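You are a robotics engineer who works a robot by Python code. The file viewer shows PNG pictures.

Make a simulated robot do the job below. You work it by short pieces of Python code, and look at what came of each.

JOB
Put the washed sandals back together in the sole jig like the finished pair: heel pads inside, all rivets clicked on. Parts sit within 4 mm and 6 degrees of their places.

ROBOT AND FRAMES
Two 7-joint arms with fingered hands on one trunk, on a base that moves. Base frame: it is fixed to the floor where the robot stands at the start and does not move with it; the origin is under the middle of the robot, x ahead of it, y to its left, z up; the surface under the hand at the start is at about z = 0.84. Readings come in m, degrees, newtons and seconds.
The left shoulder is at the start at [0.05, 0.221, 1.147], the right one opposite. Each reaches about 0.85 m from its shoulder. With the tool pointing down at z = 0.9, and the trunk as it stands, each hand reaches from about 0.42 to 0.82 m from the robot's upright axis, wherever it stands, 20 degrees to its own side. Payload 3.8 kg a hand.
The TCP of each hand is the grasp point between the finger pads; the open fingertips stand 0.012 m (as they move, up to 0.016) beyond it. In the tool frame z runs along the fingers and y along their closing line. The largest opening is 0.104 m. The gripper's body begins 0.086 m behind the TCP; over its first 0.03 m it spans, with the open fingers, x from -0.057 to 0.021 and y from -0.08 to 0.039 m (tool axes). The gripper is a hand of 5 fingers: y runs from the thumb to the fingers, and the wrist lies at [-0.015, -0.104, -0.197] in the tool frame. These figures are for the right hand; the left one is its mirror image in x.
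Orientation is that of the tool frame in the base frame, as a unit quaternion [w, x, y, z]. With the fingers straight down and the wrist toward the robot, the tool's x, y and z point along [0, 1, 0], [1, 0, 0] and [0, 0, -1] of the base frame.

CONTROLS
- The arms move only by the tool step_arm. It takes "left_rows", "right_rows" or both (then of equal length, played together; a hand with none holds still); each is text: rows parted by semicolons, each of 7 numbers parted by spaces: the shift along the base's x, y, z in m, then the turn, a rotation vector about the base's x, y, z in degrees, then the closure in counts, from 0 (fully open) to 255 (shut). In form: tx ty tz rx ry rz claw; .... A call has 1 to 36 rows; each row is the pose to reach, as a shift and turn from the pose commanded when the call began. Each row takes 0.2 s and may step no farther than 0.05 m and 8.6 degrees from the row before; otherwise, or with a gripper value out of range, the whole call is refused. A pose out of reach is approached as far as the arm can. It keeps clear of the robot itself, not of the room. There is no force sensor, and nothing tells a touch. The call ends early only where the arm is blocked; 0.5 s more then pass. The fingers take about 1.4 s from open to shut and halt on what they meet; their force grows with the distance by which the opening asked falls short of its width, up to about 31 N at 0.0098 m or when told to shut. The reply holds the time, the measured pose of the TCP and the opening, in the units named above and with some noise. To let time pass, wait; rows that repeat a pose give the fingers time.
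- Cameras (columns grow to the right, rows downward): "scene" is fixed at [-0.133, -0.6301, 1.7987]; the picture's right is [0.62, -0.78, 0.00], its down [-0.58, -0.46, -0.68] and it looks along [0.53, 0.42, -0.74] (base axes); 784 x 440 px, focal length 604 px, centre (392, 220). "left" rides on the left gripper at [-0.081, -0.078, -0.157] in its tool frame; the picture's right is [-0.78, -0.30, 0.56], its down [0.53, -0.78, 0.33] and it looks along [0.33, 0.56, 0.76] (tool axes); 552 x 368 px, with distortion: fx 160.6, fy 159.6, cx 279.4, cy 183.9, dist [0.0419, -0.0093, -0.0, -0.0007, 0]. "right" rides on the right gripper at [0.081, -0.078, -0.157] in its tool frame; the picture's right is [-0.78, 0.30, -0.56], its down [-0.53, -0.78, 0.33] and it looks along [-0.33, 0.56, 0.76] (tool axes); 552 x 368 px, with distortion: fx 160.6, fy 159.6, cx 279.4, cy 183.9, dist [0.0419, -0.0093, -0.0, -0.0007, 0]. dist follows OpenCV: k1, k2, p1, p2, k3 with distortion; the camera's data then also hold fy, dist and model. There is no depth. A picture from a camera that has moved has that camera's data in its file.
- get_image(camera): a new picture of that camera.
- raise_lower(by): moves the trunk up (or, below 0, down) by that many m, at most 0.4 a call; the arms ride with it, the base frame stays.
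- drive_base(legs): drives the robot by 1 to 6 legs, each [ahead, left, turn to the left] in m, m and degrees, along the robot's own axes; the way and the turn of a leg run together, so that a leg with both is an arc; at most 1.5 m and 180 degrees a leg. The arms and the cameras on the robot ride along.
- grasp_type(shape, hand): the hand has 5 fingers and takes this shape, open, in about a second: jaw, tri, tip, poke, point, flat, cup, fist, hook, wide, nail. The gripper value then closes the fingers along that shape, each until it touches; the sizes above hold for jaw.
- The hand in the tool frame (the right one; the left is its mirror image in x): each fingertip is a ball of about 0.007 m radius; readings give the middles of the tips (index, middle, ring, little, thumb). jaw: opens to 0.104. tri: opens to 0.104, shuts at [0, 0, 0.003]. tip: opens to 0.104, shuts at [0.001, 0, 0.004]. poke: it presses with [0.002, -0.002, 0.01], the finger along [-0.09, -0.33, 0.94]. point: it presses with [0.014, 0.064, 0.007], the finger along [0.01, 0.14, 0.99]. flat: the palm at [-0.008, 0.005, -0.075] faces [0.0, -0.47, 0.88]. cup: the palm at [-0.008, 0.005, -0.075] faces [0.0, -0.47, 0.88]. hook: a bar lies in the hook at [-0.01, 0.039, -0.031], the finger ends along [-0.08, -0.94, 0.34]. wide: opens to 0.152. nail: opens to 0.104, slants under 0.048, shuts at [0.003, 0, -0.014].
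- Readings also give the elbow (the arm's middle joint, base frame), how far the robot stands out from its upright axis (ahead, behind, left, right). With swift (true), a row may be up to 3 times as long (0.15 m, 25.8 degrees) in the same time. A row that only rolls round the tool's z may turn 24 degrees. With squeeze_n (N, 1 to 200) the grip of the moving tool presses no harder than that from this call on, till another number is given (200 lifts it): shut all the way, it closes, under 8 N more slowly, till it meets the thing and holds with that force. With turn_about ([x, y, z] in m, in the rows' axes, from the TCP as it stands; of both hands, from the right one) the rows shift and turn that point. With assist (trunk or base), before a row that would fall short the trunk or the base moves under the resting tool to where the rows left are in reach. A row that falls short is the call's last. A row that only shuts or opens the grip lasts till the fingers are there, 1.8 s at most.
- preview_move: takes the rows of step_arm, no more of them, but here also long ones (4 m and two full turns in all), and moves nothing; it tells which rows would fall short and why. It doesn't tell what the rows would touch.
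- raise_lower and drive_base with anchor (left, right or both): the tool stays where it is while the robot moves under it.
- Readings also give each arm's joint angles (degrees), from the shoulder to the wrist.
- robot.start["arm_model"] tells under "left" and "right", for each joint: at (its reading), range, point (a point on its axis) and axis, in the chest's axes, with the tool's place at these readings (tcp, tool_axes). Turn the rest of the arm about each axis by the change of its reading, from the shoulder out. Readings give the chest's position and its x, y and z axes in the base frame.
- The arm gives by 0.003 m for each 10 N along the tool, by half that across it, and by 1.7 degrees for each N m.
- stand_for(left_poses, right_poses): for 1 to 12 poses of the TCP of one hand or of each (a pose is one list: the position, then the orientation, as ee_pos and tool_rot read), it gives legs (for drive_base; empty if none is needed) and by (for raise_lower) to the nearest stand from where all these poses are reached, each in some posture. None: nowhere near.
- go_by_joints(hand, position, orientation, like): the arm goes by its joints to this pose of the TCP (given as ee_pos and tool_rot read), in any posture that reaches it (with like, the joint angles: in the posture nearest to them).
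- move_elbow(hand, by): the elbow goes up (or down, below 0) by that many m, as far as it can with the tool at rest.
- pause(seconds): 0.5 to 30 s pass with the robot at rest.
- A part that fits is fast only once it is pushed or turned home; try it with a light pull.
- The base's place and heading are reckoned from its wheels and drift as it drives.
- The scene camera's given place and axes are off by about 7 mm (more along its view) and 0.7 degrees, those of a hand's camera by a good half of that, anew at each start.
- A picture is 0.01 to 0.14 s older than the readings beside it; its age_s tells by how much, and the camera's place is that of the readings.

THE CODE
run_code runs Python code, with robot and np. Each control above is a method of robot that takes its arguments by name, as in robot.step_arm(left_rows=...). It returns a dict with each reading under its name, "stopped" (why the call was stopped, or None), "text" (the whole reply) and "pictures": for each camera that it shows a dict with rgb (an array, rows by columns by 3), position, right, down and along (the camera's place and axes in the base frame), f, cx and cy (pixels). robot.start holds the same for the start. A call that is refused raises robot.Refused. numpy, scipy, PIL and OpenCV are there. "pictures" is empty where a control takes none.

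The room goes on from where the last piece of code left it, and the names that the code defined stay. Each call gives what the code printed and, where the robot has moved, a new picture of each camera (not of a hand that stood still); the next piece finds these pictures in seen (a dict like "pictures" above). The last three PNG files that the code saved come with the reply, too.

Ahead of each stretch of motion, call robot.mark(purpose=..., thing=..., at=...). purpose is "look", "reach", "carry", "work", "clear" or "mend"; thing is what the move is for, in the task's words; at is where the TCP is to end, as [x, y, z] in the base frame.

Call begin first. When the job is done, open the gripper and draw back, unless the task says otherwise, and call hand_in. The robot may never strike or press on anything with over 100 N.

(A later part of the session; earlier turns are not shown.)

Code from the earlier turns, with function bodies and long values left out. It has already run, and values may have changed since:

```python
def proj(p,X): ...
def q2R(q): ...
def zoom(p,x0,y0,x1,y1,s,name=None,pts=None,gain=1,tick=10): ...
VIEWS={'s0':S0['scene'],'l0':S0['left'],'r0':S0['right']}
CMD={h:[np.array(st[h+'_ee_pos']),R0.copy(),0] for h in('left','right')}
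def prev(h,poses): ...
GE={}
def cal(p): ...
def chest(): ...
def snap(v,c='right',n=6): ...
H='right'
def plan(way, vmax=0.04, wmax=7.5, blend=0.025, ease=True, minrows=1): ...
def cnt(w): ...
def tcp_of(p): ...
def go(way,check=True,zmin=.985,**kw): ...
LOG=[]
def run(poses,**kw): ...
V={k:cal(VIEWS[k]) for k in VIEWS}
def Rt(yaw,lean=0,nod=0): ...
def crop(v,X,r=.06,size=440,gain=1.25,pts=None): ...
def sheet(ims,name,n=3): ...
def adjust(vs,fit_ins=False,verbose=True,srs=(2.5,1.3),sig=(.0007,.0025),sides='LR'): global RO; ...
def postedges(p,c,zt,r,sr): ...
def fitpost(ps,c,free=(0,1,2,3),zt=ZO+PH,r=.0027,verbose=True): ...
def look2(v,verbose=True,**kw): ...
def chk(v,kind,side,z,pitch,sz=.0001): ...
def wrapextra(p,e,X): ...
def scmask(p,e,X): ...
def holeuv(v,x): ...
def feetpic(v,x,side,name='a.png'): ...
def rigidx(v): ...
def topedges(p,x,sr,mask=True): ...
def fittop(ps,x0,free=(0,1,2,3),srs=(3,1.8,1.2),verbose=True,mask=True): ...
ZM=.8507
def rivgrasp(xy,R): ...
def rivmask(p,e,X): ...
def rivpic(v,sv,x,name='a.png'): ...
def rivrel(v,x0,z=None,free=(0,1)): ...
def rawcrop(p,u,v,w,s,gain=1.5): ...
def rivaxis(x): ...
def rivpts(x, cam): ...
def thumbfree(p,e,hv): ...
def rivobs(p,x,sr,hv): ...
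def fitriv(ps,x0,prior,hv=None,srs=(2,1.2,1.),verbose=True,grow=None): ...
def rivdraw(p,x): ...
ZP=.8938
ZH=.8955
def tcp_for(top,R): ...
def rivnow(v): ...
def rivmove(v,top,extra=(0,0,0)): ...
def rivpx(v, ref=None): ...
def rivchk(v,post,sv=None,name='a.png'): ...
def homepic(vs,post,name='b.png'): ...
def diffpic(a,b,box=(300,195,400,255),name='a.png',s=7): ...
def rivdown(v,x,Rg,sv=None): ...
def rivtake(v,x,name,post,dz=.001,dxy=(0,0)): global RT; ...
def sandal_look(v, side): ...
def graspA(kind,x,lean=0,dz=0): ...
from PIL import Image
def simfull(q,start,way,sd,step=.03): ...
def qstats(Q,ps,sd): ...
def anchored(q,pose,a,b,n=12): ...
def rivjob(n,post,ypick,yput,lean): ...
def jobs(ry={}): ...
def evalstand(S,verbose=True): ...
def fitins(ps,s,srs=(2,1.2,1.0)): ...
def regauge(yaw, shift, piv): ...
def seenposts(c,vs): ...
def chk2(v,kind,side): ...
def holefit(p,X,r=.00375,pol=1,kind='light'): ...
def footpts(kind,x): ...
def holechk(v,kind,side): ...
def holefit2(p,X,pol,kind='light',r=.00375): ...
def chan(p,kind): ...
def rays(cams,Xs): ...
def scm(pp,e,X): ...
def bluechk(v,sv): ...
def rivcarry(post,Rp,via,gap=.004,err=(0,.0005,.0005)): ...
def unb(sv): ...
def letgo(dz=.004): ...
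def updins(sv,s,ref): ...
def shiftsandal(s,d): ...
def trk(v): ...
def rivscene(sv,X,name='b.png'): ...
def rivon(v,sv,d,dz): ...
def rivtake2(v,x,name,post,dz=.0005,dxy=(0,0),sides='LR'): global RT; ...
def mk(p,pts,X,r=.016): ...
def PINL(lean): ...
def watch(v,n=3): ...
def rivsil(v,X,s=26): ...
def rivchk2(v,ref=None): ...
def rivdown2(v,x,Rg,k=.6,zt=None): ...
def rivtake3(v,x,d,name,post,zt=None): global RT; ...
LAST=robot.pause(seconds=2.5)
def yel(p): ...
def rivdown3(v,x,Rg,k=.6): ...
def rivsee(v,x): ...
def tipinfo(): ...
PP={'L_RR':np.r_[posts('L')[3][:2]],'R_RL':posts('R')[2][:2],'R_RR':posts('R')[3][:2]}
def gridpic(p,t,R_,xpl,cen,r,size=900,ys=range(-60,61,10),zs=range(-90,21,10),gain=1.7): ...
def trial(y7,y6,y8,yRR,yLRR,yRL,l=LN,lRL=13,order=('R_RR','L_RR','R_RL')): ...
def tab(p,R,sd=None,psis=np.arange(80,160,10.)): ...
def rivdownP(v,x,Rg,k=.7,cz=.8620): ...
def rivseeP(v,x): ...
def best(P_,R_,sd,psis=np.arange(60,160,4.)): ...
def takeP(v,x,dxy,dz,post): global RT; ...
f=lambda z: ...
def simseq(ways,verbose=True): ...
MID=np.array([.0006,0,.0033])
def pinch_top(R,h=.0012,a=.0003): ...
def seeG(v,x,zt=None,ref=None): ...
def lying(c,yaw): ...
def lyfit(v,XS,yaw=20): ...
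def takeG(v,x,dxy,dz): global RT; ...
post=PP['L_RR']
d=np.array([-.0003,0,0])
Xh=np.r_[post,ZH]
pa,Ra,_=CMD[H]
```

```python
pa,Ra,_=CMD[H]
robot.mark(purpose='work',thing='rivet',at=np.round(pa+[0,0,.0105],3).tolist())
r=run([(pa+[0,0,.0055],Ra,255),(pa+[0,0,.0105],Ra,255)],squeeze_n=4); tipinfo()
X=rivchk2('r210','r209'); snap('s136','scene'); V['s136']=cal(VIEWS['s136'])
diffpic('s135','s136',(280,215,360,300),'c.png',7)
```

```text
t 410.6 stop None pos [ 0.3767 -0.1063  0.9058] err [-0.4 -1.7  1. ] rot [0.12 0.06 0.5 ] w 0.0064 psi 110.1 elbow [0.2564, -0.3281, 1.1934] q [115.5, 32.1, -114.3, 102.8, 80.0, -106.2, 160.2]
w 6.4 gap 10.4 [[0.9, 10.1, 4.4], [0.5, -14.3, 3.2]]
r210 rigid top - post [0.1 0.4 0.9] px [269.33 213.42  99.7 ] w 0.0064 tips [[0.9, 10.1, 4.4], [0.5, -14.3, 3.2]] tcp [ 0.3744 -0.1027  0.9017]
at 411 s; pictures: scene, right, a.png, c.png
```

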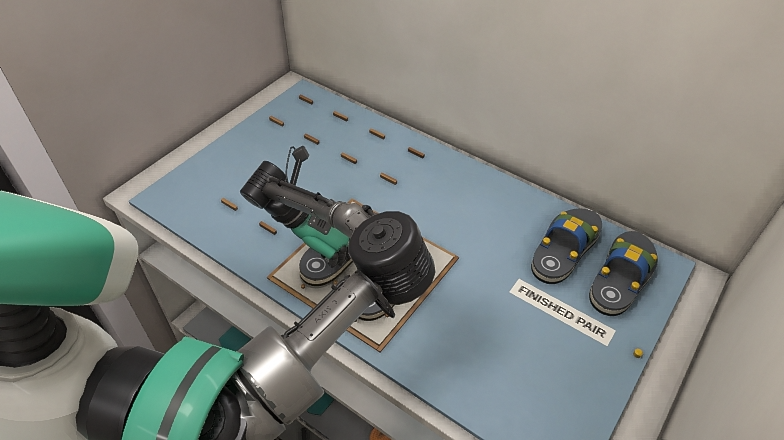

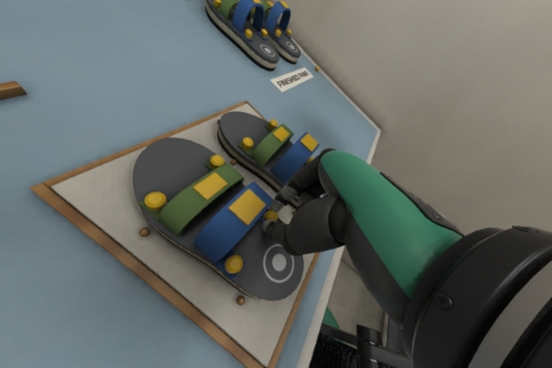

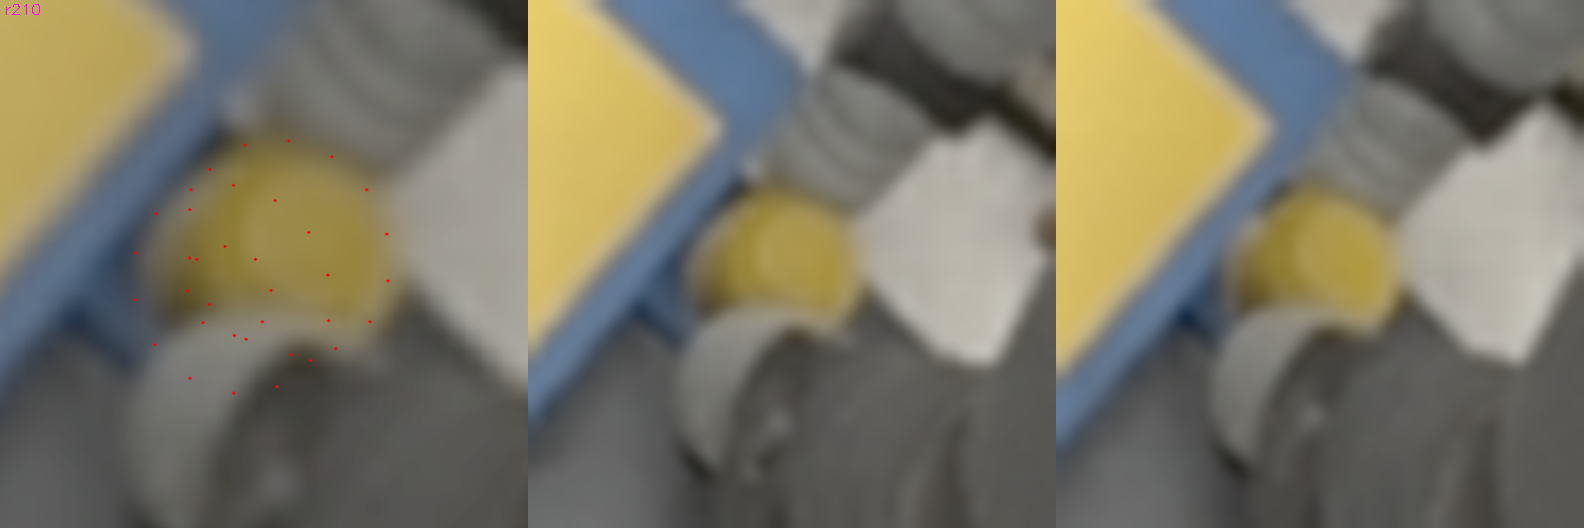

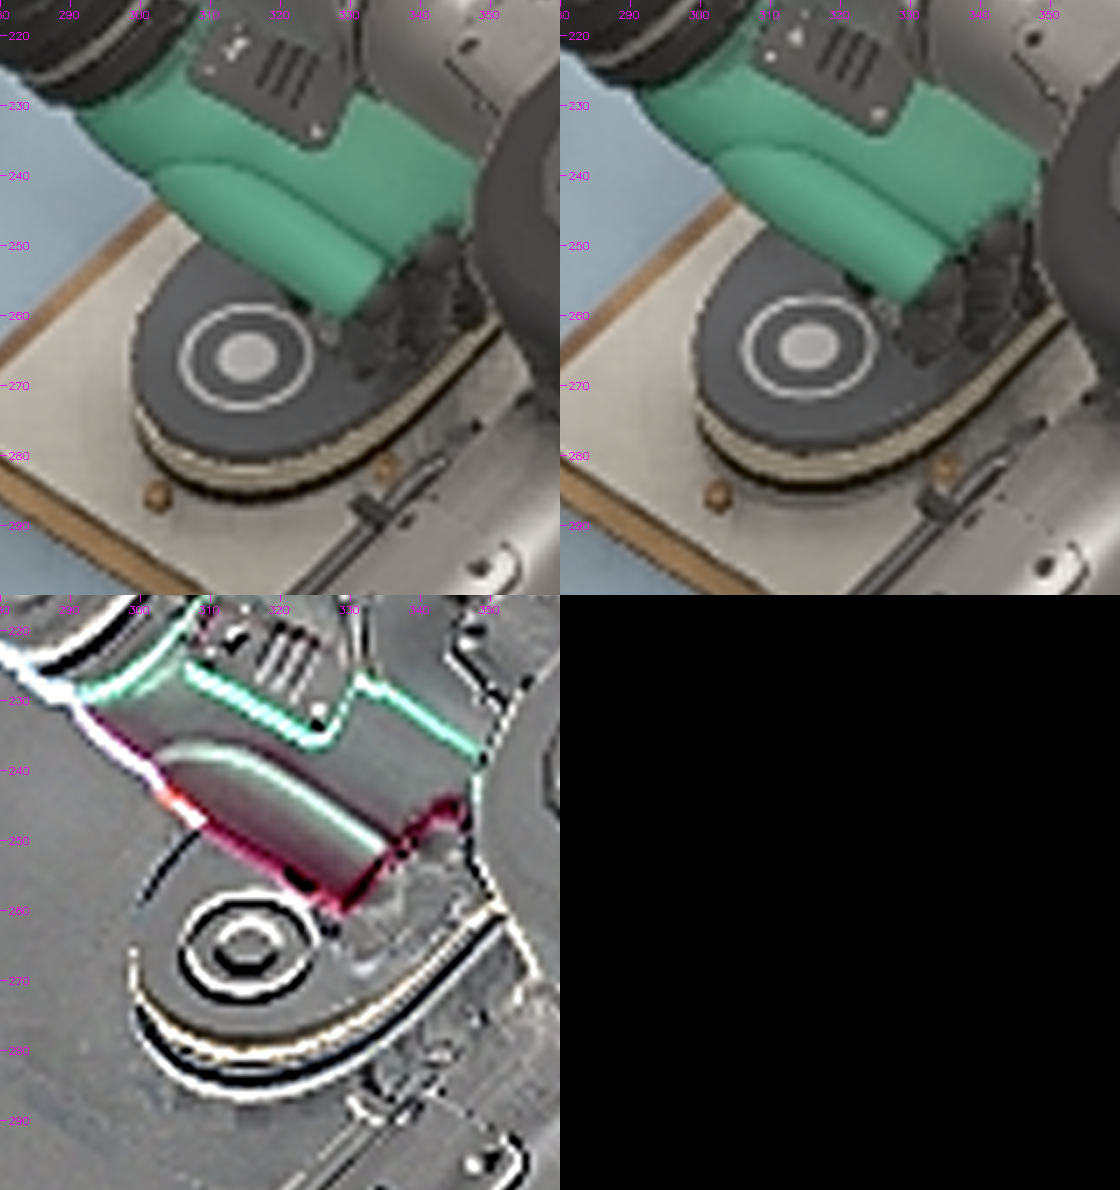

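```python
letgo(.0055); tipinfo()
pa,Ra,ga=CMD[H]; X8=np.array([.5703,-.6366]); Rg=Rt(-80,10,-2.5); pg=np.r_[X8,ZM+.0089]-Rg@pinch_top(Rg); ph=pg+[.001,.0005,.016]
way=[(pa+[-.002,-.001,.02],Ra,cnt(.024),.012),(np.array([.385,-.135,.962]),Rt(-72,8,-2),cnt(.024),.035),(np.array([.44,-.30,.96]),Rt(-75,9,-2),cnt(.024),.045),(np.array([.555,-.60,.905]),Rg,cnt(.024),.045),(ph+[-.002,.004,.008],Rg,cnt(.024),.025),(ph,Rg,cnt(.024),.01)]
Q,ps=simfull(LAST['right_joint angles'],(pa,Ra),way,chest()); print(qstats(Q,ps,chest())); ps=plan(way); print(np.array([p[0] for p in ps]).round(3)); print(prev(H,ps+[(pg,Rg,0)]))
snap('r211',n=8); p=trk('r211'); snap('s137','scene'); V['s137']=cal(VIEWS['s137']); d=updins('s137','L','s131')
```

```text
t 411.2 stop None pos [ 0.3761 -0.1057  0.9012] err [-1.  -1.1  1.9] rot [ 0.13 -0.05  0.61] w 0.0065 psi 110.1 elbow [0.2562, -0.3261, 1.1888] q [115.0, 31.9, -114.4, 102.5, 79.6, -105.9, 160.3]
t 412.9 stop None pos [ 0.3771 -0.1067  0.9003] err [-0.  -2.1  1. ] rot [ 0.13 -0.05  0.5 ] w 0.0211 psi 110.1 elbow [0.2562, -0.3261, 1.1888] q [115.0, 31.9, -114.5, 102.4, 79.5, -105.8, 160.3]
w 21.1 gap 27.5 [[-0.1, 20.1, 4.9], [-1.0, -21.4, 3.9]]
{'m': np.float64(4.930939381945137), 'j': np.int64(6), 'ez': np.float64(1.1437190166239297), 'ew': np.float64(0.19495226912468133), 'ww': np.float64(0.17779618491565918), 'dmax': np.float64(0.5851266046792659), 'dmin': np.float64(0.4042025499093081), 'q': array([ 114.,   69., -128.,   51.,   68.,  -63.,   97.])}
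[[ 0.377 -0.105  0.905]
 [ 0.376 -0.108  0.919]
 [ 0.38  -0.121  0.942]
 [ 0.389 -0.148  0.959]
 [ 0.403 -0.188  0.961]
 [ 0.417 -0.23   0.961]
 [ 0.431 -0.273  0.96 ]
 [ 0.446 -0.314  0.957]
 [ 0.461 -0.355  0.95 ]
 [ 0.477 -0.396  0.942]
 [ 0.492 -0.437  0.935]
 [ 0.508 -0.477  0.927]
 [ 0.524 -0.518  0.92 ]
 [ 0.539 -0.559  0.912]
 [ 0.553 -0.596  0.904]
 [ 0.563 -0.62   0.894]
 [ 0.569 -0.634  0.884]
 [ 0.57  -0.636  0.88 ]]
every row is in reach
right fingertips at the last pose, as now bent (base frame): [[0.572, -0.657, 0.861], [0.549, -0.635, 0.912], [0.532, -0.635, 0.916], [0.519, -0.636, 0.92], [0.563, -0.617, 0.86]]
r211 [125, 29] [] [-3.2  3.  -1.8  4.2  9.6 17.3] tcp [ 0.3772 -0.1026  0.9009] fk [ 0.3771 -0.1067  0.9003]
med 0.154  [-0.0392  0.    ]
L shift [ 0.26 -3.71] -2.9
at 413 s; pictures: scene, right
```

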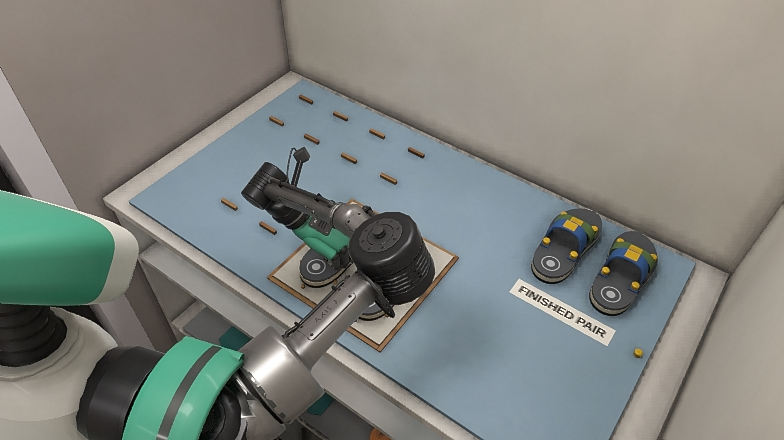

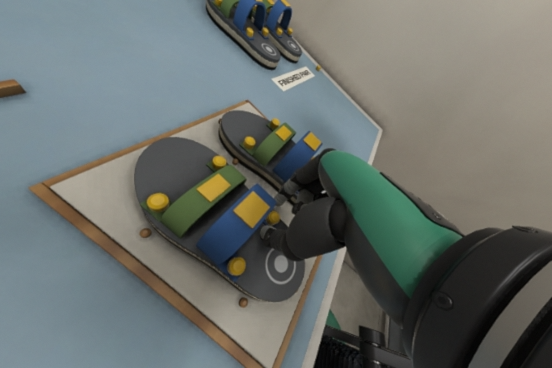

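```python
robot.mark(purpose='reach',thing='rivet',at=np.round(pg,3).tolist())
r=go(way,check=False); tipinfo()
x,d=seeG('r212',np.r_[X8,ZM+.0089],ref='r201'); snap('s138','scene',n=10); V['s138']=cal(VIEWS['s138'])
updins('s138','L','s130'); updins('s138','R','s130')
sheet([crop(V['r212'],x[:3],r=.06,size=700,gain=1.4),zoom(V['s138'],290,195,440,345,700/150,None,gain=1.3)],'b.png',2)
```

```text
t 417.1 stop None pos [ 0.5672 -0.6362  0.8809] err [-2.6  0.   1. ] rot [ 0.11 -0.13  0.27] w 0.0238 psi 109.4 elbow [0.1765, -0.5052, 1.1334] q [111.8, 71.3, -121.5, 52.7, 64.3, -65.0, 96.5]
w 23.8 gap 25.5 [[-0.1, 20.1, 4.9], [-0.2, -19.4, 3.1]]
r212 [0, 0] [] [0. 0. 0. 0. 0. 0.] tcp [ 0.5666 -0.6359  0.8822] fk [ 0.5672 -0.6362  0.8809]
med 0.0  [-0.0392  0.    ]
top [ 0.5714 -0.6378  0.8596  0.007 ] [28] med 0.17
rivet top in tool [ 0.3  1.8 23.1] px [264.97 216.39] tips [[-0.1, 20.1, 4.9], [-0.2, -19.4, 3.1]] tcp z 0.8822
rivet - pinch point [  3.3  -2.1 -18.2] across 2.9 along 1.9 tcp over mat 31.5
L shift [ 0.15 -1.38] 0.77
R shift [0. 0.] 0.02
at 417 s; pictures: scene, right, a.png, b.png
```

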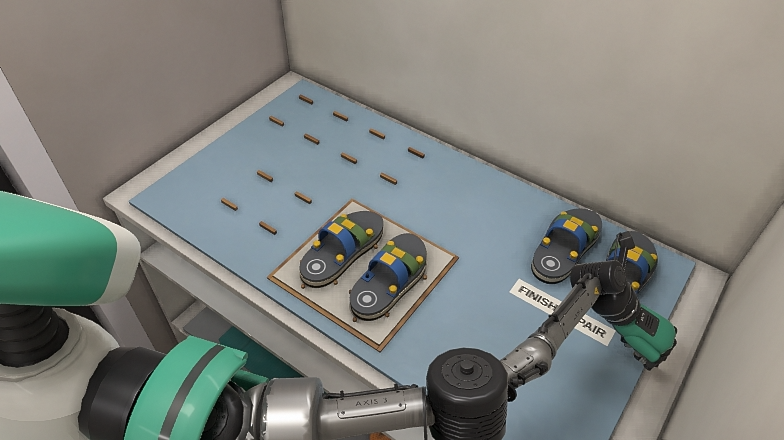

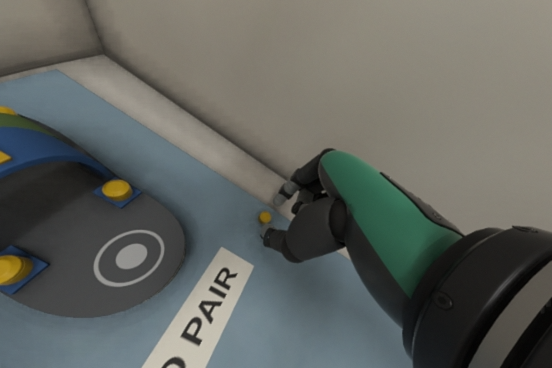

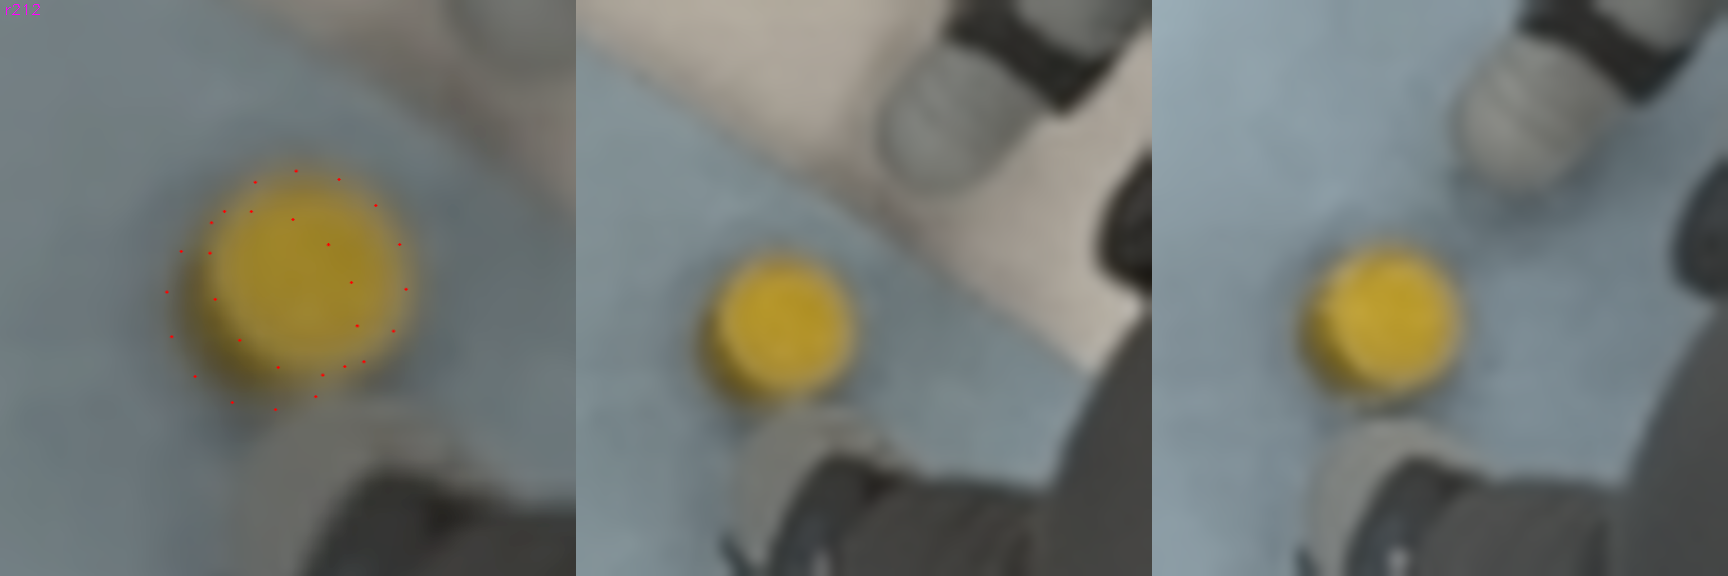

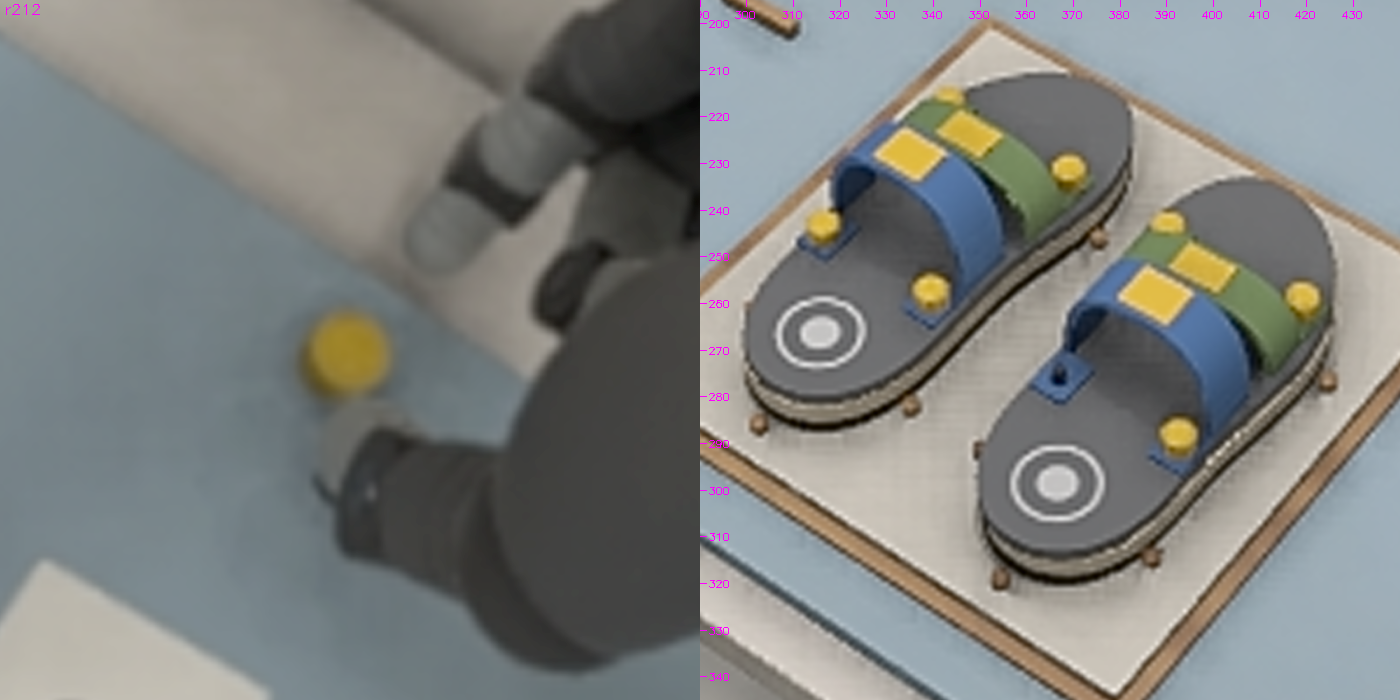

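```python
import inspect
print(MID, LAST['right_joints'] if 'right_joints' in LAST else LAST.keys())
tipinfo()
p=V['r212']
sheet([crop(p,x[:3]-[0,0,.004],r=.04,size=576,gain=1.4),rawcrop(p,272,214,48,6,1.3)],'a.png',2)
Image.fromarray(p['rgb']).resize((1104,736),Image.LANCZOS).save('b.png')
```

```text
(way, vmax=0.04, wmax=7.5, blend=0.025, ease=True, minrows=1)
[0.0006 0.     0.0033] dict_keys(['stopped', 'text', 't', 'left_ee_pos', 'left_tool_rot', 'left_grip_width', 'left_shape', 'left_fingertips', 'left_joint angles', 'left_elbow', 'right_ee_pos', 'right_tool_rot', 'right_grip_width', 'right_shape', 'right_fingertips', 'right_joint angles', 'right_elbow', 'trunk travel left (down, up)', 'robot x, y, heading', 'stands out', 'chest position', 'chest axes', 'pictures', "right joints allow a turn about the tool's z of"])
w 23.8 gap 25.5 [[-0.1, 20.1, 4.9], [-0.2, -19.4, 3.1]]
at 417 s; pictures: a.png, b.png
```

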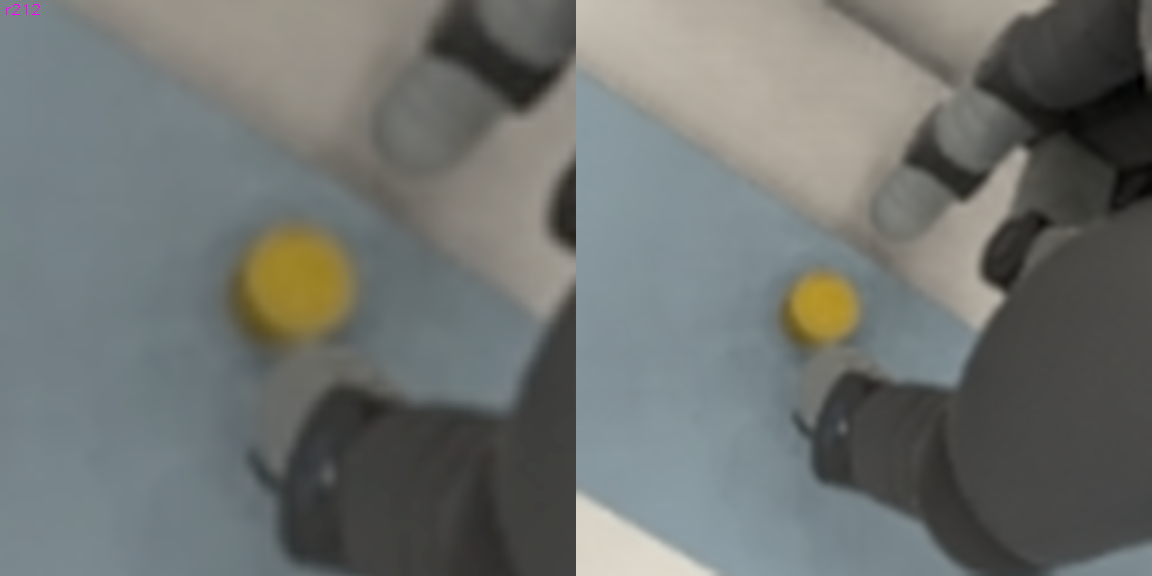

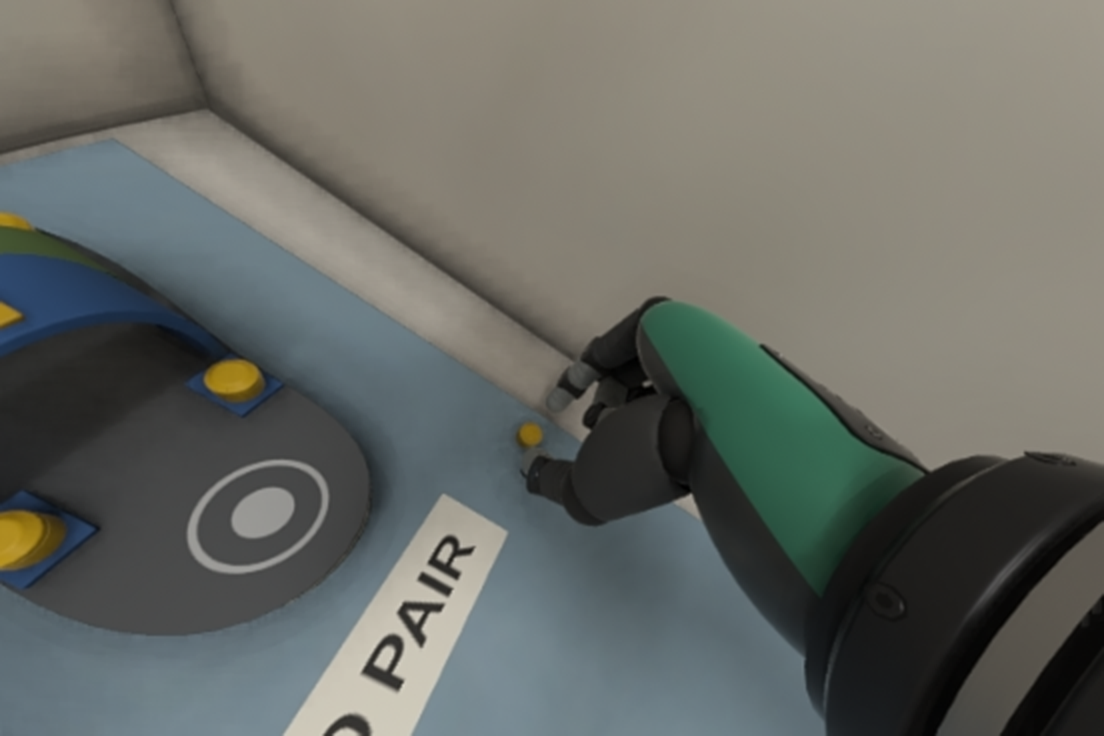

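```python
def ang(R):
    from scipy.optimize import least_squares
    s=least_squares(lambda a:(Rt(*a)-R).ravel(),[-60,10,0]); return s.x.round(1)
for i in range(len(LOG)-140,len(LOG)):
    ps,r=LOG[i]; ps0,r0=LOG[i-1]
    if ps[-1][2]>254 and ps0[-1][2]<250:
        T0=np.array(r0['right_fingertips'])*1e3; T=np.array(r['right_fingertips'])*1e3
        print(i,'ang',ang(ps[-1][1]),'cmd',ps[-1][0].round(4),'fk',r0['right_ee_pos'],'pre',T0[[0,4]].round(1).tolist(),'post',T[[0,4]].round(1).tolist(),'w',r['right_grip_width'],'dt',round(r['t']-r0['t'],2))
print(ang(q2R(LAST['right_tool_rot'])), tcp_of(V['r212'])[0], LAST['right_ee_pos'], LAST['right_joint angles'])
```

```text
108 ang [40.9 -0.   0. ] cmd [ 0.5391 -0.5596  0.9033] fk [0.539, -0.5594, 0.9043] pre [[6.7, 24.4, 4.0], [0.0, -22.2, 3.1]] post [[8.9, 19.4, 4.3], [0.1, -17.6, 2.4]] w 0.024 dt 1.0
119 ang [68. 10.  0.] cmd [ 0.574  -0.2337  0.8616] fk [0.5746, -0.2317, 0.8625] pre [[-0.6, 16.9, 4.3], [-0.3, -16.8, 3.0]] post [[0.8, 12.8, 5.1], [-0.3, -14.9, 3.8]] w 0.004 dt 0.7
130 ang [48. 10.  0.] cmd [ 0.6274 -0.1444  0.8613] fk [0.6268, -0.1432, 0.8651] pre [[-0.7, 13.8, 2.8], [1.3, -16.5, 1.2]] post [[1.1, 11.8, 3.1], [1.1, -14.0, 2.0]] w 0.0195 dt 0.9
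143 ang [ 48. -25.   0.] cmd [ 0.6306 -0.1084  0.8621] fk [0.6299, -0.1068, 0.864] pre [[1.3, 16.1, 3.0], [0.1, -15.3, 1.9]] post [[0.8, 13.6, 3.3], [0.5, -11.8, 2.8]] w 0.0175 dt 0.7
150 ang [ 13. -16.  -0.] cmd [ 0.4202 -0.004   0.8712] fk [0.4206, -0.0036, 0.8718] pre [[-0.3, 16.2, 3.9], [-0.1, -15.4, 2.3]] post [[0.7, 11.8, 3.7], [-0.9, -13.1, 2.5]] w 0.0087 dt 1.3
158 ang [ 84. -16.   0.] cmd [ 0.3751 -0.0429  0.9013] fk [0.3751, -0.0419, 0.8999] pre [[0.2, 16.1, 2.9], [0.4, -17.6, 3.0]] post [[1.3, 11.7, 3.5], [0.7, -13.4, 3.2]] w 0.0116 dt 1.3
170 ang [ 72. -20.   0.] cmd [ 0.5294 -0.3577  0.8626] fk [0.5293, -0.3572, 0.8627] pre [[1.3, 10.9, 2.4], [0.3, -12.6, 0.3]] post [[1.3, 10.9, 2.4], [-0.2, -13.1, 2.0]] w 0.0165 dt 0.7
177 ang [ 82. -20.   0.] cmd [ 0.443  -0.3169  0.8634] fk [0.4437, -0.3163, 0.8645] pre [[-0.3, 19.4, 3.5], [0.3, -21.4, 1.4]] post [[1.3, 12.9, 3.2], [0.8, -14.5, 2.7]] w 0.0212 dt 0.7
182 ang [ 82. -20.   0.] cmd [ 0.4445 -0.316   0.8654] fk [0.4427, -0.315, 0.8659] pre [[0.2, 16.9, 3.7], [0.1, -18.9, 2.6]] post [[1.1, 10.0, 3.8], [-0.4, -14.1, 2.4]] w 0.0113 dt 1.1
188 ang [-48.  10.  -0.] cmd [ 0.4453 -0.3158  0.8616] fk [0.4437, -0.315, 0.8618] pre [[1.1, 12.7, 2.8], [0.6, -12.8, 1.7]] post [[2.5, 11.8, 1.9], [0.6, -13.1, 1.6]] w 0.0196 dt 0.7
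202 ang [-95.  10.   0.] cmd [ 0.581  -0.3739  0.8603] fk [0.5802, -0.3745, 0.8616] pre [[1.3, 12.5, 2.4], [1.3, -13.2, 0.6]] post [[1.3, 12.5, 2.4], [1.0, -13.4, 2.4]] w 0.018 dt 0.7
208 ang [-10.   38.   -1.5] cmd [ 0.3933 -0.297   0.8599] fk [0.391, -0.2969, 0.8629] pre [[0.5, 19.3, 3.7], [1.2, -20.0, 3.6]] post [[1.5, 7.3, 4.2], [2.1, -14.0, 2.8]] w 0.0071 dt 1.5
215 ang [ 8.  4. -3.] cmd [ 0.3946 -0.3006  0.8616] fk [0.3943, -0.2993, 0.8645] pre [[0.0, 19.3, 4.2], [-0.2, -20.3, 2.9]] post [[2.0, 11.5, 4.1], [0.2, -13.6, 2.3]] w 0.0122 dt 1.5
224 ang [20.  2. -2.] cmd [ 0.3337 -0.528   0.8637] fk [0.3309, -0.5279, 0.8639] pre [[0.3, 20.0, 4.0], [-0.2, -20.7, 3.5]] post [[0.6, 9.7, 3.8], [0.1, -13.7, 3.1]] w 0.0099 dt 1.3
231 ang [-58.    7.   -2.5] cmd [ 0.333  -0.5292  0.8614] fk [0.3303, -0.5295, 0.8651] pre [[0.6, 20.0, 4.0], [0.1, -19.7, 3.1]] post [[0.9, 11.3, 3.3], [-1.0, -13.5, 2.4]] w 0.008 dt 1.5
[-79.7  10.2  -2.4] [ 0.56663143 -0.6358766   0.882182  ] [0.5672, -0.6362, 0.8809] [111.8, 71.3, -121.5, 52.7, 64.3, -65.0, 96.5]
at 417 s; pictures: none, as the robot has not moved
```

```python
Rg=Rt(-80,10,-3)
pa,Ra,ga=CMD[H]; tg=np.array([pa[0]+.0032,pa[1]-.0021,.8622])
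robot.mark(purpose='reach',thing='rivet',at=np.round(tg,3).tolist())
r=run([(tg+[0,0,.009],Rg,ga),(tg+[0,0,.003],Rg,ga),(tg,Rg,ga)]); print(r['right_ee_pos'],r['stopped']); tipinfo()
x,d=seeG('r213',x)
```

```text
t 417.9 stop None pos [ 0.5705 -0.6391  0.8657] err [-2.5 -0.8  3.5] rot [ 0.02 -0.22  0.46] w 0.0241 psi 112.5 elbow [0.1868, -0.4947, 1.1322] q [108.1, 69.2, -121.5, 49.7, 65.5, -62.4, 97.2]
[0.5705, -0.6391, 0.8657] None
w 24.1 gap 25.5 [[-0.1, 20.1, 4.9], [-0.2, -19.4, 3.1]]
r213 [0, 0] [] [0. 0. 0. 0. 0. 0.] tcp [ 0.5713 -0.6382  0.8643] fk [ 0.5705 -0.6391  0.8657]
med 0.0  [-0.0392  0.    ]
top [ 0.5722 -0.6377  0.8596  0.007 ] [28] med 0.11
rivet top in tool [ 0.1 -0.6  4.8] px [272.42 215.52] tips [[-0.1, 20.1, 4.9], [-0.2, -19.4, 3.1]] tcp z 0.8643
rivet - pinch point [-0.6  0.4 -0.4] across -0.5 along -0.6 tcp over mat 13.6
at 418 s; pictures: scene, right, a.png
```

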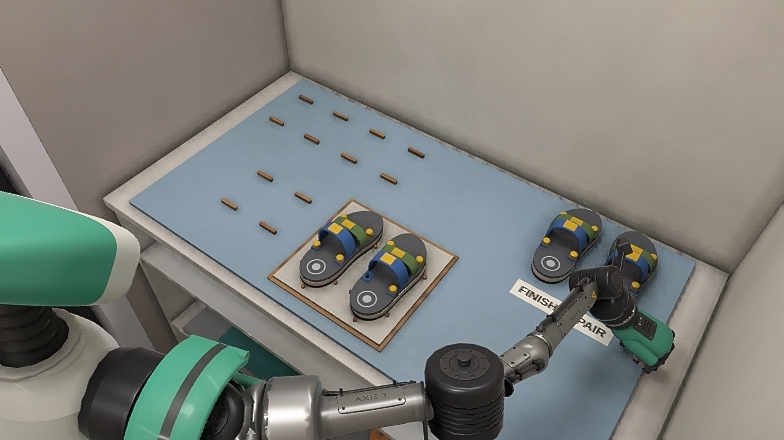

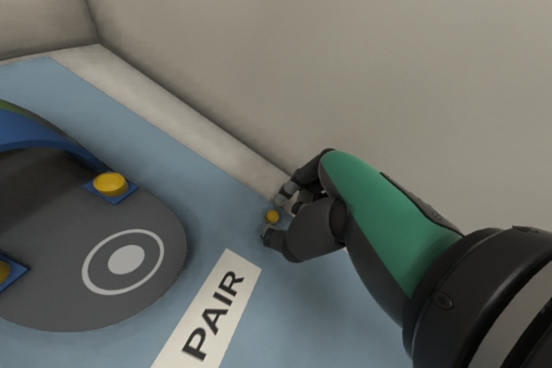

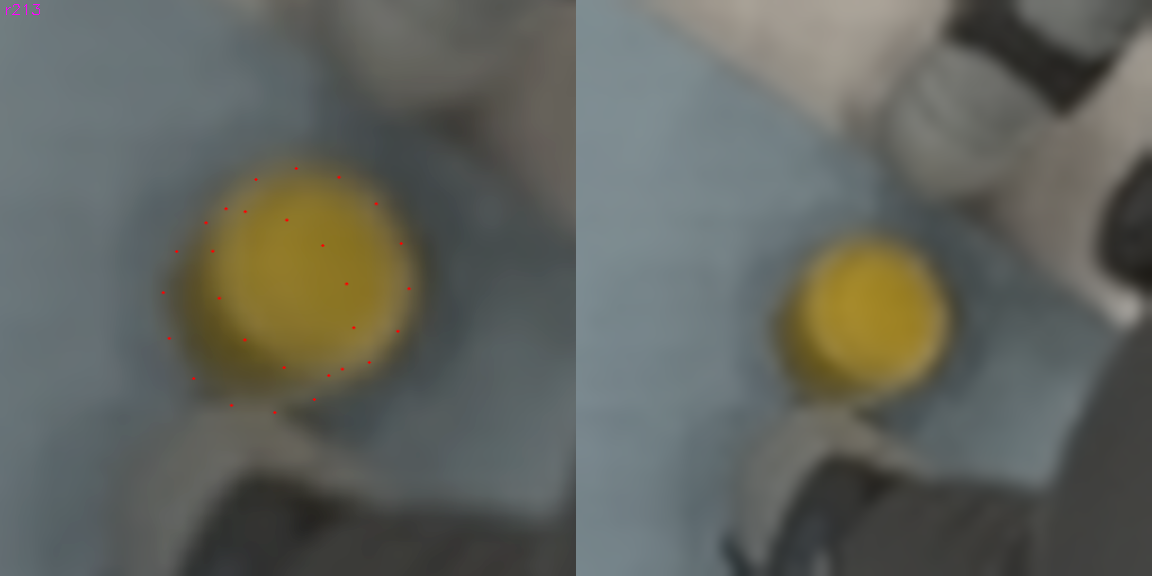

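```python
x=takeG('r214',x,np.array([-.0002,.0002]),.0008)
```

```text
t 418.4 stop None pos [ 0.5702 -0.6375  0.8657] err [-2.6  0.6  4.3] rot [ 0.02 -0.22  0.46] w 0.0221 psi 112.4 elbow [0.1869, -0.4947, 1.131] q [108.0, 69.2, -121.4, 49.6, 65.6, -62.4, 97.2]
w 22.1 gap 24.7 [[-0.1, 20.1, 4.9], [0.3, -18.5, 2.5]]
t 419.7 stop None pos [ 0.5704 -0.6377  0.8654] err [-2.4  0.4  4. ] rot [ 0.14 -0.08  0.35] w 0.0092 psi 112.4 elbow [0.1891, -0.4951, 1.1294] q [108.0, 69.3, -121.3, 49.6, 65.7, -62.2, 97.2]
w 9.2 gap 10.9 [[0.3, 10.6, 3.8], [-0.1, -14.3, 3.4]]
r214 [0, 0] [] [0. 0. 0. 0. 0. 0.] tcp [ 0.5713 -0.6377  0.8645] fk [ 0.5704 -0.6377  0.8654]
med 0.0  [-0.0392  0.    ]
top [ 0.5718 -0.6359  0.8596  0.007 ] [19] med 0.17
rivet top in tool [-0.1 -2.   4.8] px [272.17 216.7 ] tips [[0.3, 10.6, 3.8], [-0.1, -14.3, 3.4]] tcp z 0.8645
t 420.6 stop None pos [ 0.5721 -0.6389  0.869 ] err [-0.7 -0.8  0.6] rot [ 0.03 -0.1   0.22] w 0.0076 psi 111.6 elbow [0.1837, -0.4963, 1.1305] q [108.7, 69.7, -121.1, 50.1, 65.1, -62.9, 96.8]
w 7.6 gap 11.7 [[1.6, 11.3, 3.8], [-0.1, -14.3, 3.4]]
r214u [0, 0] [] [0. 0. 0. 0. 0. 0.] tcp [ 0.5705 -0.6391  0.8688] fk [ 0.5721 -0.6389  0.869 ]
med 0.0  [-0.0392  0.    ]
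top [ 0.571  -0.6377  0.8639  0.007 ] [20] med 0.19
rivet top in tool [-0.1 -1.5  4.9] px [272.27 216.31] tips [[1.6, 11.3, 3.8], [-0.1, -14.3, 3.4]] tcp z 0.8688
[272.06 215.64  80.87] [271.88 215.41  77.21]
at 421 s; pictures: scene, right, a.png
```

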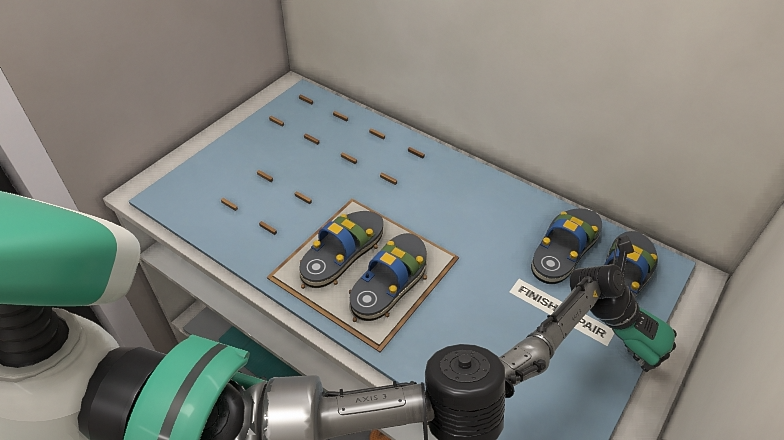

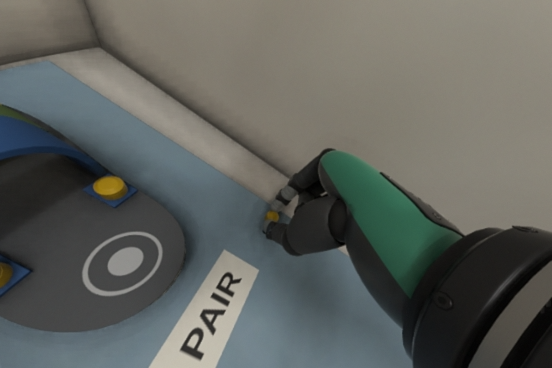

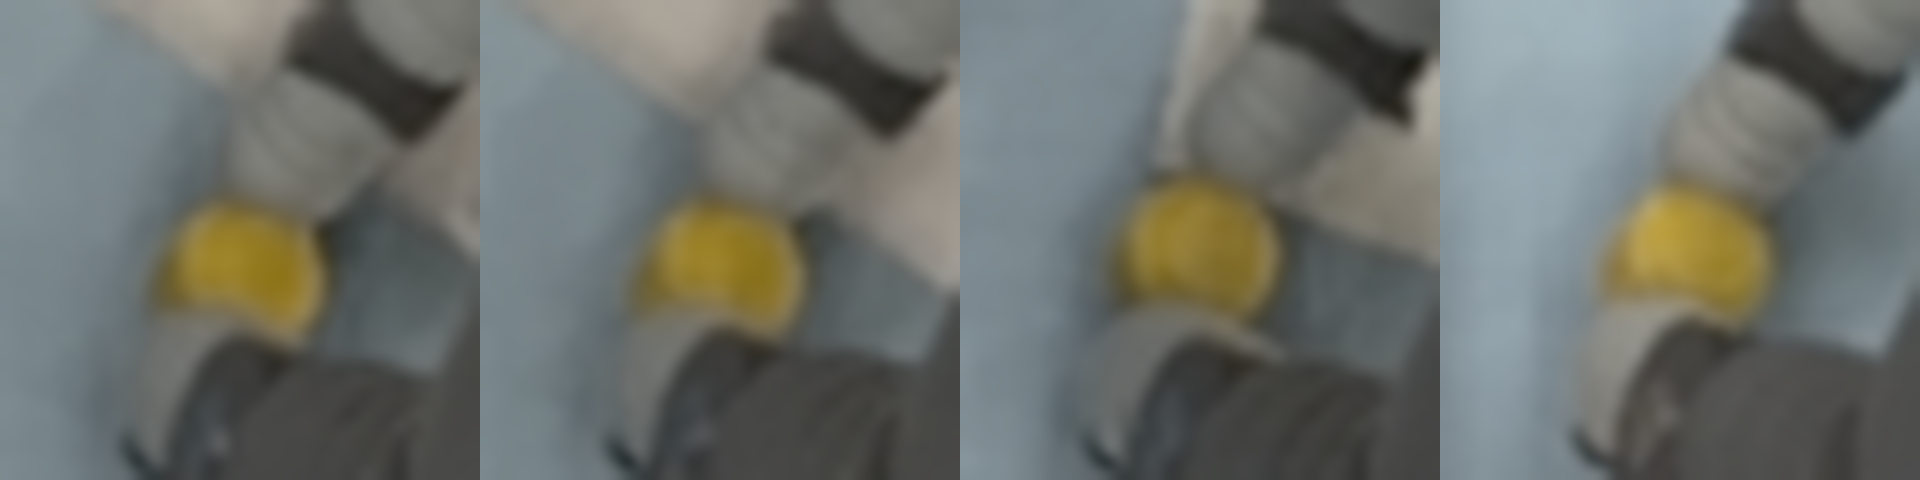

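```python
RT=np.array([.0002,-.0014,.0049])
post=PP['R_RL'].copy()
sd=chest(); q0=np.array(LAST['right_joint angles'])
for yaw,lean,nod in [(-75,10,-3),(-75,12,-2.5),(-80,10,-3),(-70,10,-3),(-72,12,-3),(-78,12,-3)]:
    Rp=Rt(yaw,lean,nod); pw=tcp_for([*post,ZP+.013],Rp)-[-.0016,.0014,.0006]
    way=[([.553,-.615,.873],Rg),([.358,-.335,.873],Rp),([.361,-.305,.903],Rp),([.364,-.262,.915],Rp),([.367,-.19,.915],Rp),(pw,Rp),(pw-[0,0,.017],Rp)]
    Q,ps=simfull(q0,CMD[H],way,sd); print(yaw,lean,nod,pw.round(4),qstats(Q,ps,sd))
print(GE[H]['rng'].round(0).tolist())
```

```text
-75 10 -3 [ 0.3803 -0.1722  0.9111] {'m': np.float64(3.5384192816682827), 'j': np.int64(6), 'ez': np.float64(1.1238890775020745), 'ew': np.float64(0.17308317938589524), 'ww': np.float64(0.18841243762022764), 'dmax': np.float64(0.5754594589227288), 'dmin': np.float64(0.3227665737317937), 'q': array([ 113.,   44., -113.,  111.,   73., -109.,  163.])}
-75 12 -2.5 [ 0.3801 -0.1723  0.911 ] {'m': np.float64(4.232530500322952), 'j': np.int64(6), 'ez': np.float64(1.1224610333654303), 'ew': np.float64(0.1713663981874598), 'ww': np.float64(0.18840960240754556), 'dmax': np.float64(0.5754627668493975), 'dmin': np.float64(0.31646984311592485), 'q': array([ 113.,   45., -113.,  113.,   71., -109.,  164.])}
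-80 10 -3 [ 0.3802 -0.1721  0.9111] {'m': np.float64(2.1005469206899505), 'j': np.int64(6), 'ez': np.float64(1.1259822569443805), 'ew': np.float64(0.17596773883090877), 'ww': np.float64(0.18841213997924033), 'dmax': np.float64(0.5754598061890864), 'dmin': np.float64(0.3325913122400081), 'q': array([ 112.,   43., -112.,  109.,   75., -111.,  166.])}
-70 10 -3 [ 0.3804 -0.1722  0.9111] {'m': np.float64(5.136051890665144), 'j': np.int64(6), 'ez': np.float64(1.1215085174651127), 'ew': np.float64(0.17020353724880166), 'ww': np.float64(0.18841297265040013), 'dmax': np.float64(0.5754588346876565), 'dmin': np.float64(0.3134322040208772), 'q': array([ 113.,   46., -113.,  114.,   70., -108.,  159.])}
-72 12 -3 [ 0.3802 -0.1723  0.911 ] {'m': np.float64(4.79226475278557), 'j': np.int64(6), 'ez': np.float64(1.1210512964681225), 'ew': np.float64(0.16977045446416683), 'ww': np.float64(0.18841025269648393), 'dmax': np.float64(0.5754620081376357), 'dmin': np.float64(0.3109474931145121), 'q': array([ 113.,   46., -113.,  114.,   69., -108.,  162.])}
-78 12 -3 [ 0.3801 -0.1722  0.911 ] {'m': np.float64(2.88353336281493), 'j': np.int64(6), 'ez': np.float64(1.123923956300385), 'ew': np.float64(0.17326730904531285), 'ww': np.float64(0.1884099703586838), 'dmax': np.float64(0.5754623375496538), 'dmin': np.float64(0.32238244413351236), 'q': array([ 112.,   44., -113.,  111.,   73., -110.,  167.])}
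[[-66.0, 170.0], [-23.0, 147.0], [-147.0, 147.0], [2.0, 144.0], [-164.0, 164.0], [-115.0, 115.0], [-172.0, 172.0]]
at 421 s; pictures: none, as the robot has not moved
```

```python
Rp=Rt(-75,12,-2.5); pw=tcp_for([*post,ZP+.013],Rp)-[-.0016,.0014,.0006]
robot.mark(purpose='carry',thing='rivet',at=np.round(pw,3).tolist())
r=go([([.553,-.615,.872],Rg,255),([.358,-.335,.872],Rp,255)],vmax=.03); tipinfo()
snap('r215',n=8); p=trk('r215'); print(rivpx('r214u'),rivpx('r215'))
sheet([rawcrop(V[k],272,214,20,12,1.4) for k in ['r214u','r215']],'a.png',2)
```

```text
t 423.9 stop None pos [ 0.3584 -0.334   0.8727] err [0.4 1.  0.7] rot [ 0.12 -0.17  0.01] w 0.0004 psi 97.7 elbow [0.1422, -0.5299, 1.135] q [117.3, 80.2, -122.3, 130.5, 52.2, -104.5, 149.7]
w 0.4 gap -1.8 [[1.8, 4.5, 3.4], [-0.1, -7.5, 4.0]]
r215 [0, 4] ['pR_FR', 'pR_RR'] [-0.4  1.3 -0.6 -8.2  0.6  4.1] tcp [ 0.3561 -0.3316  0.8723] fk [ 0.3584 -0.334   0.8727]
med 0.303  [-0.0392  0.    ]
[271.88 215.41  77.21] [nan nan  0.]
at 424 s; pictures: scene, right, a.png
```

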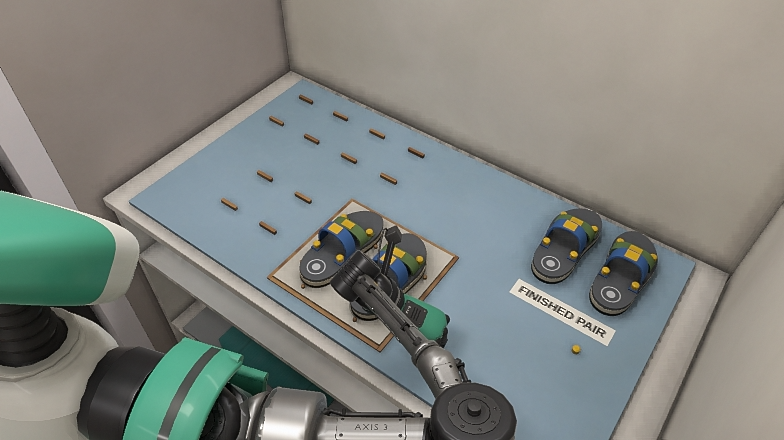

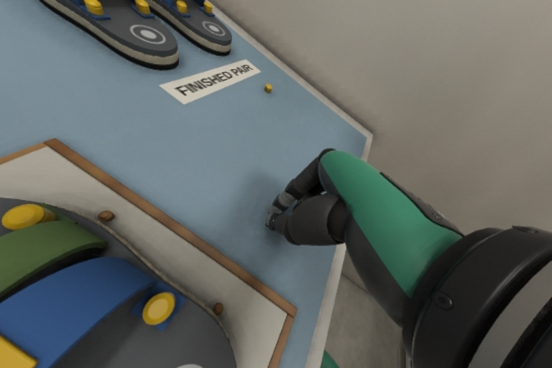

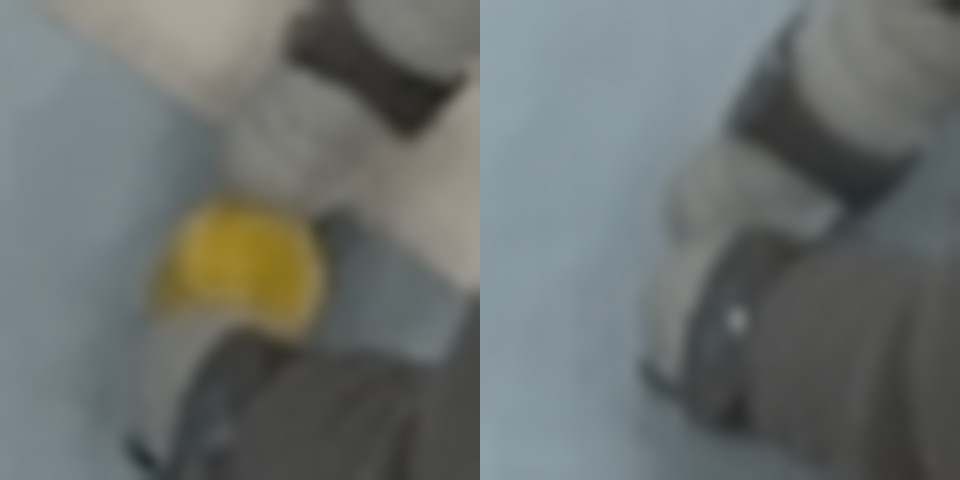

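```python
snap('s139','scene',n=12); V['s139']=cal(VIEWS['s139'])
snap('r216',n=16); p=trk('r216')
X=unb(V['s139'],[575.5,349],ZM+.005) if 'unb' in globals() else None
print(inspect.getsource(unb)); print(X)
sheet([rawcrop(V['s139'],576,349,14,20,1.3),rawcrop(V['r216'],268,89,14,20,1.3),rawcrop(V['s130'],*np.round(proj(V['s130'],np.array([.5714,-.6378,.856]))),14,20,1.3)],'a.png',3)
```

```text
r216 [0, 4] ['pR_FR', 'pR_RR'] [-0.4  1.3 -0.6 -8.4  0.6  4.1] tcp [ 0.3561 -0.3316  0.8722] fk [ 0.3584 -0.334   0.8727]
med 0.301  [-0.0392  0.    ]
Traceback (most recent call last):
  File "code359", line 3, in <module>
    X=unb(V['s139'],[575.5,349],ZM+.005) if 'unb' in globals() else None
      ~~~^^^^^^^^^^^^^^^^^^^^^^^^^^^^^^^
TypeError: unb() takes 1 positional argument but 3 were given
at 424 s; pictures: none, as the robot has not moved
```

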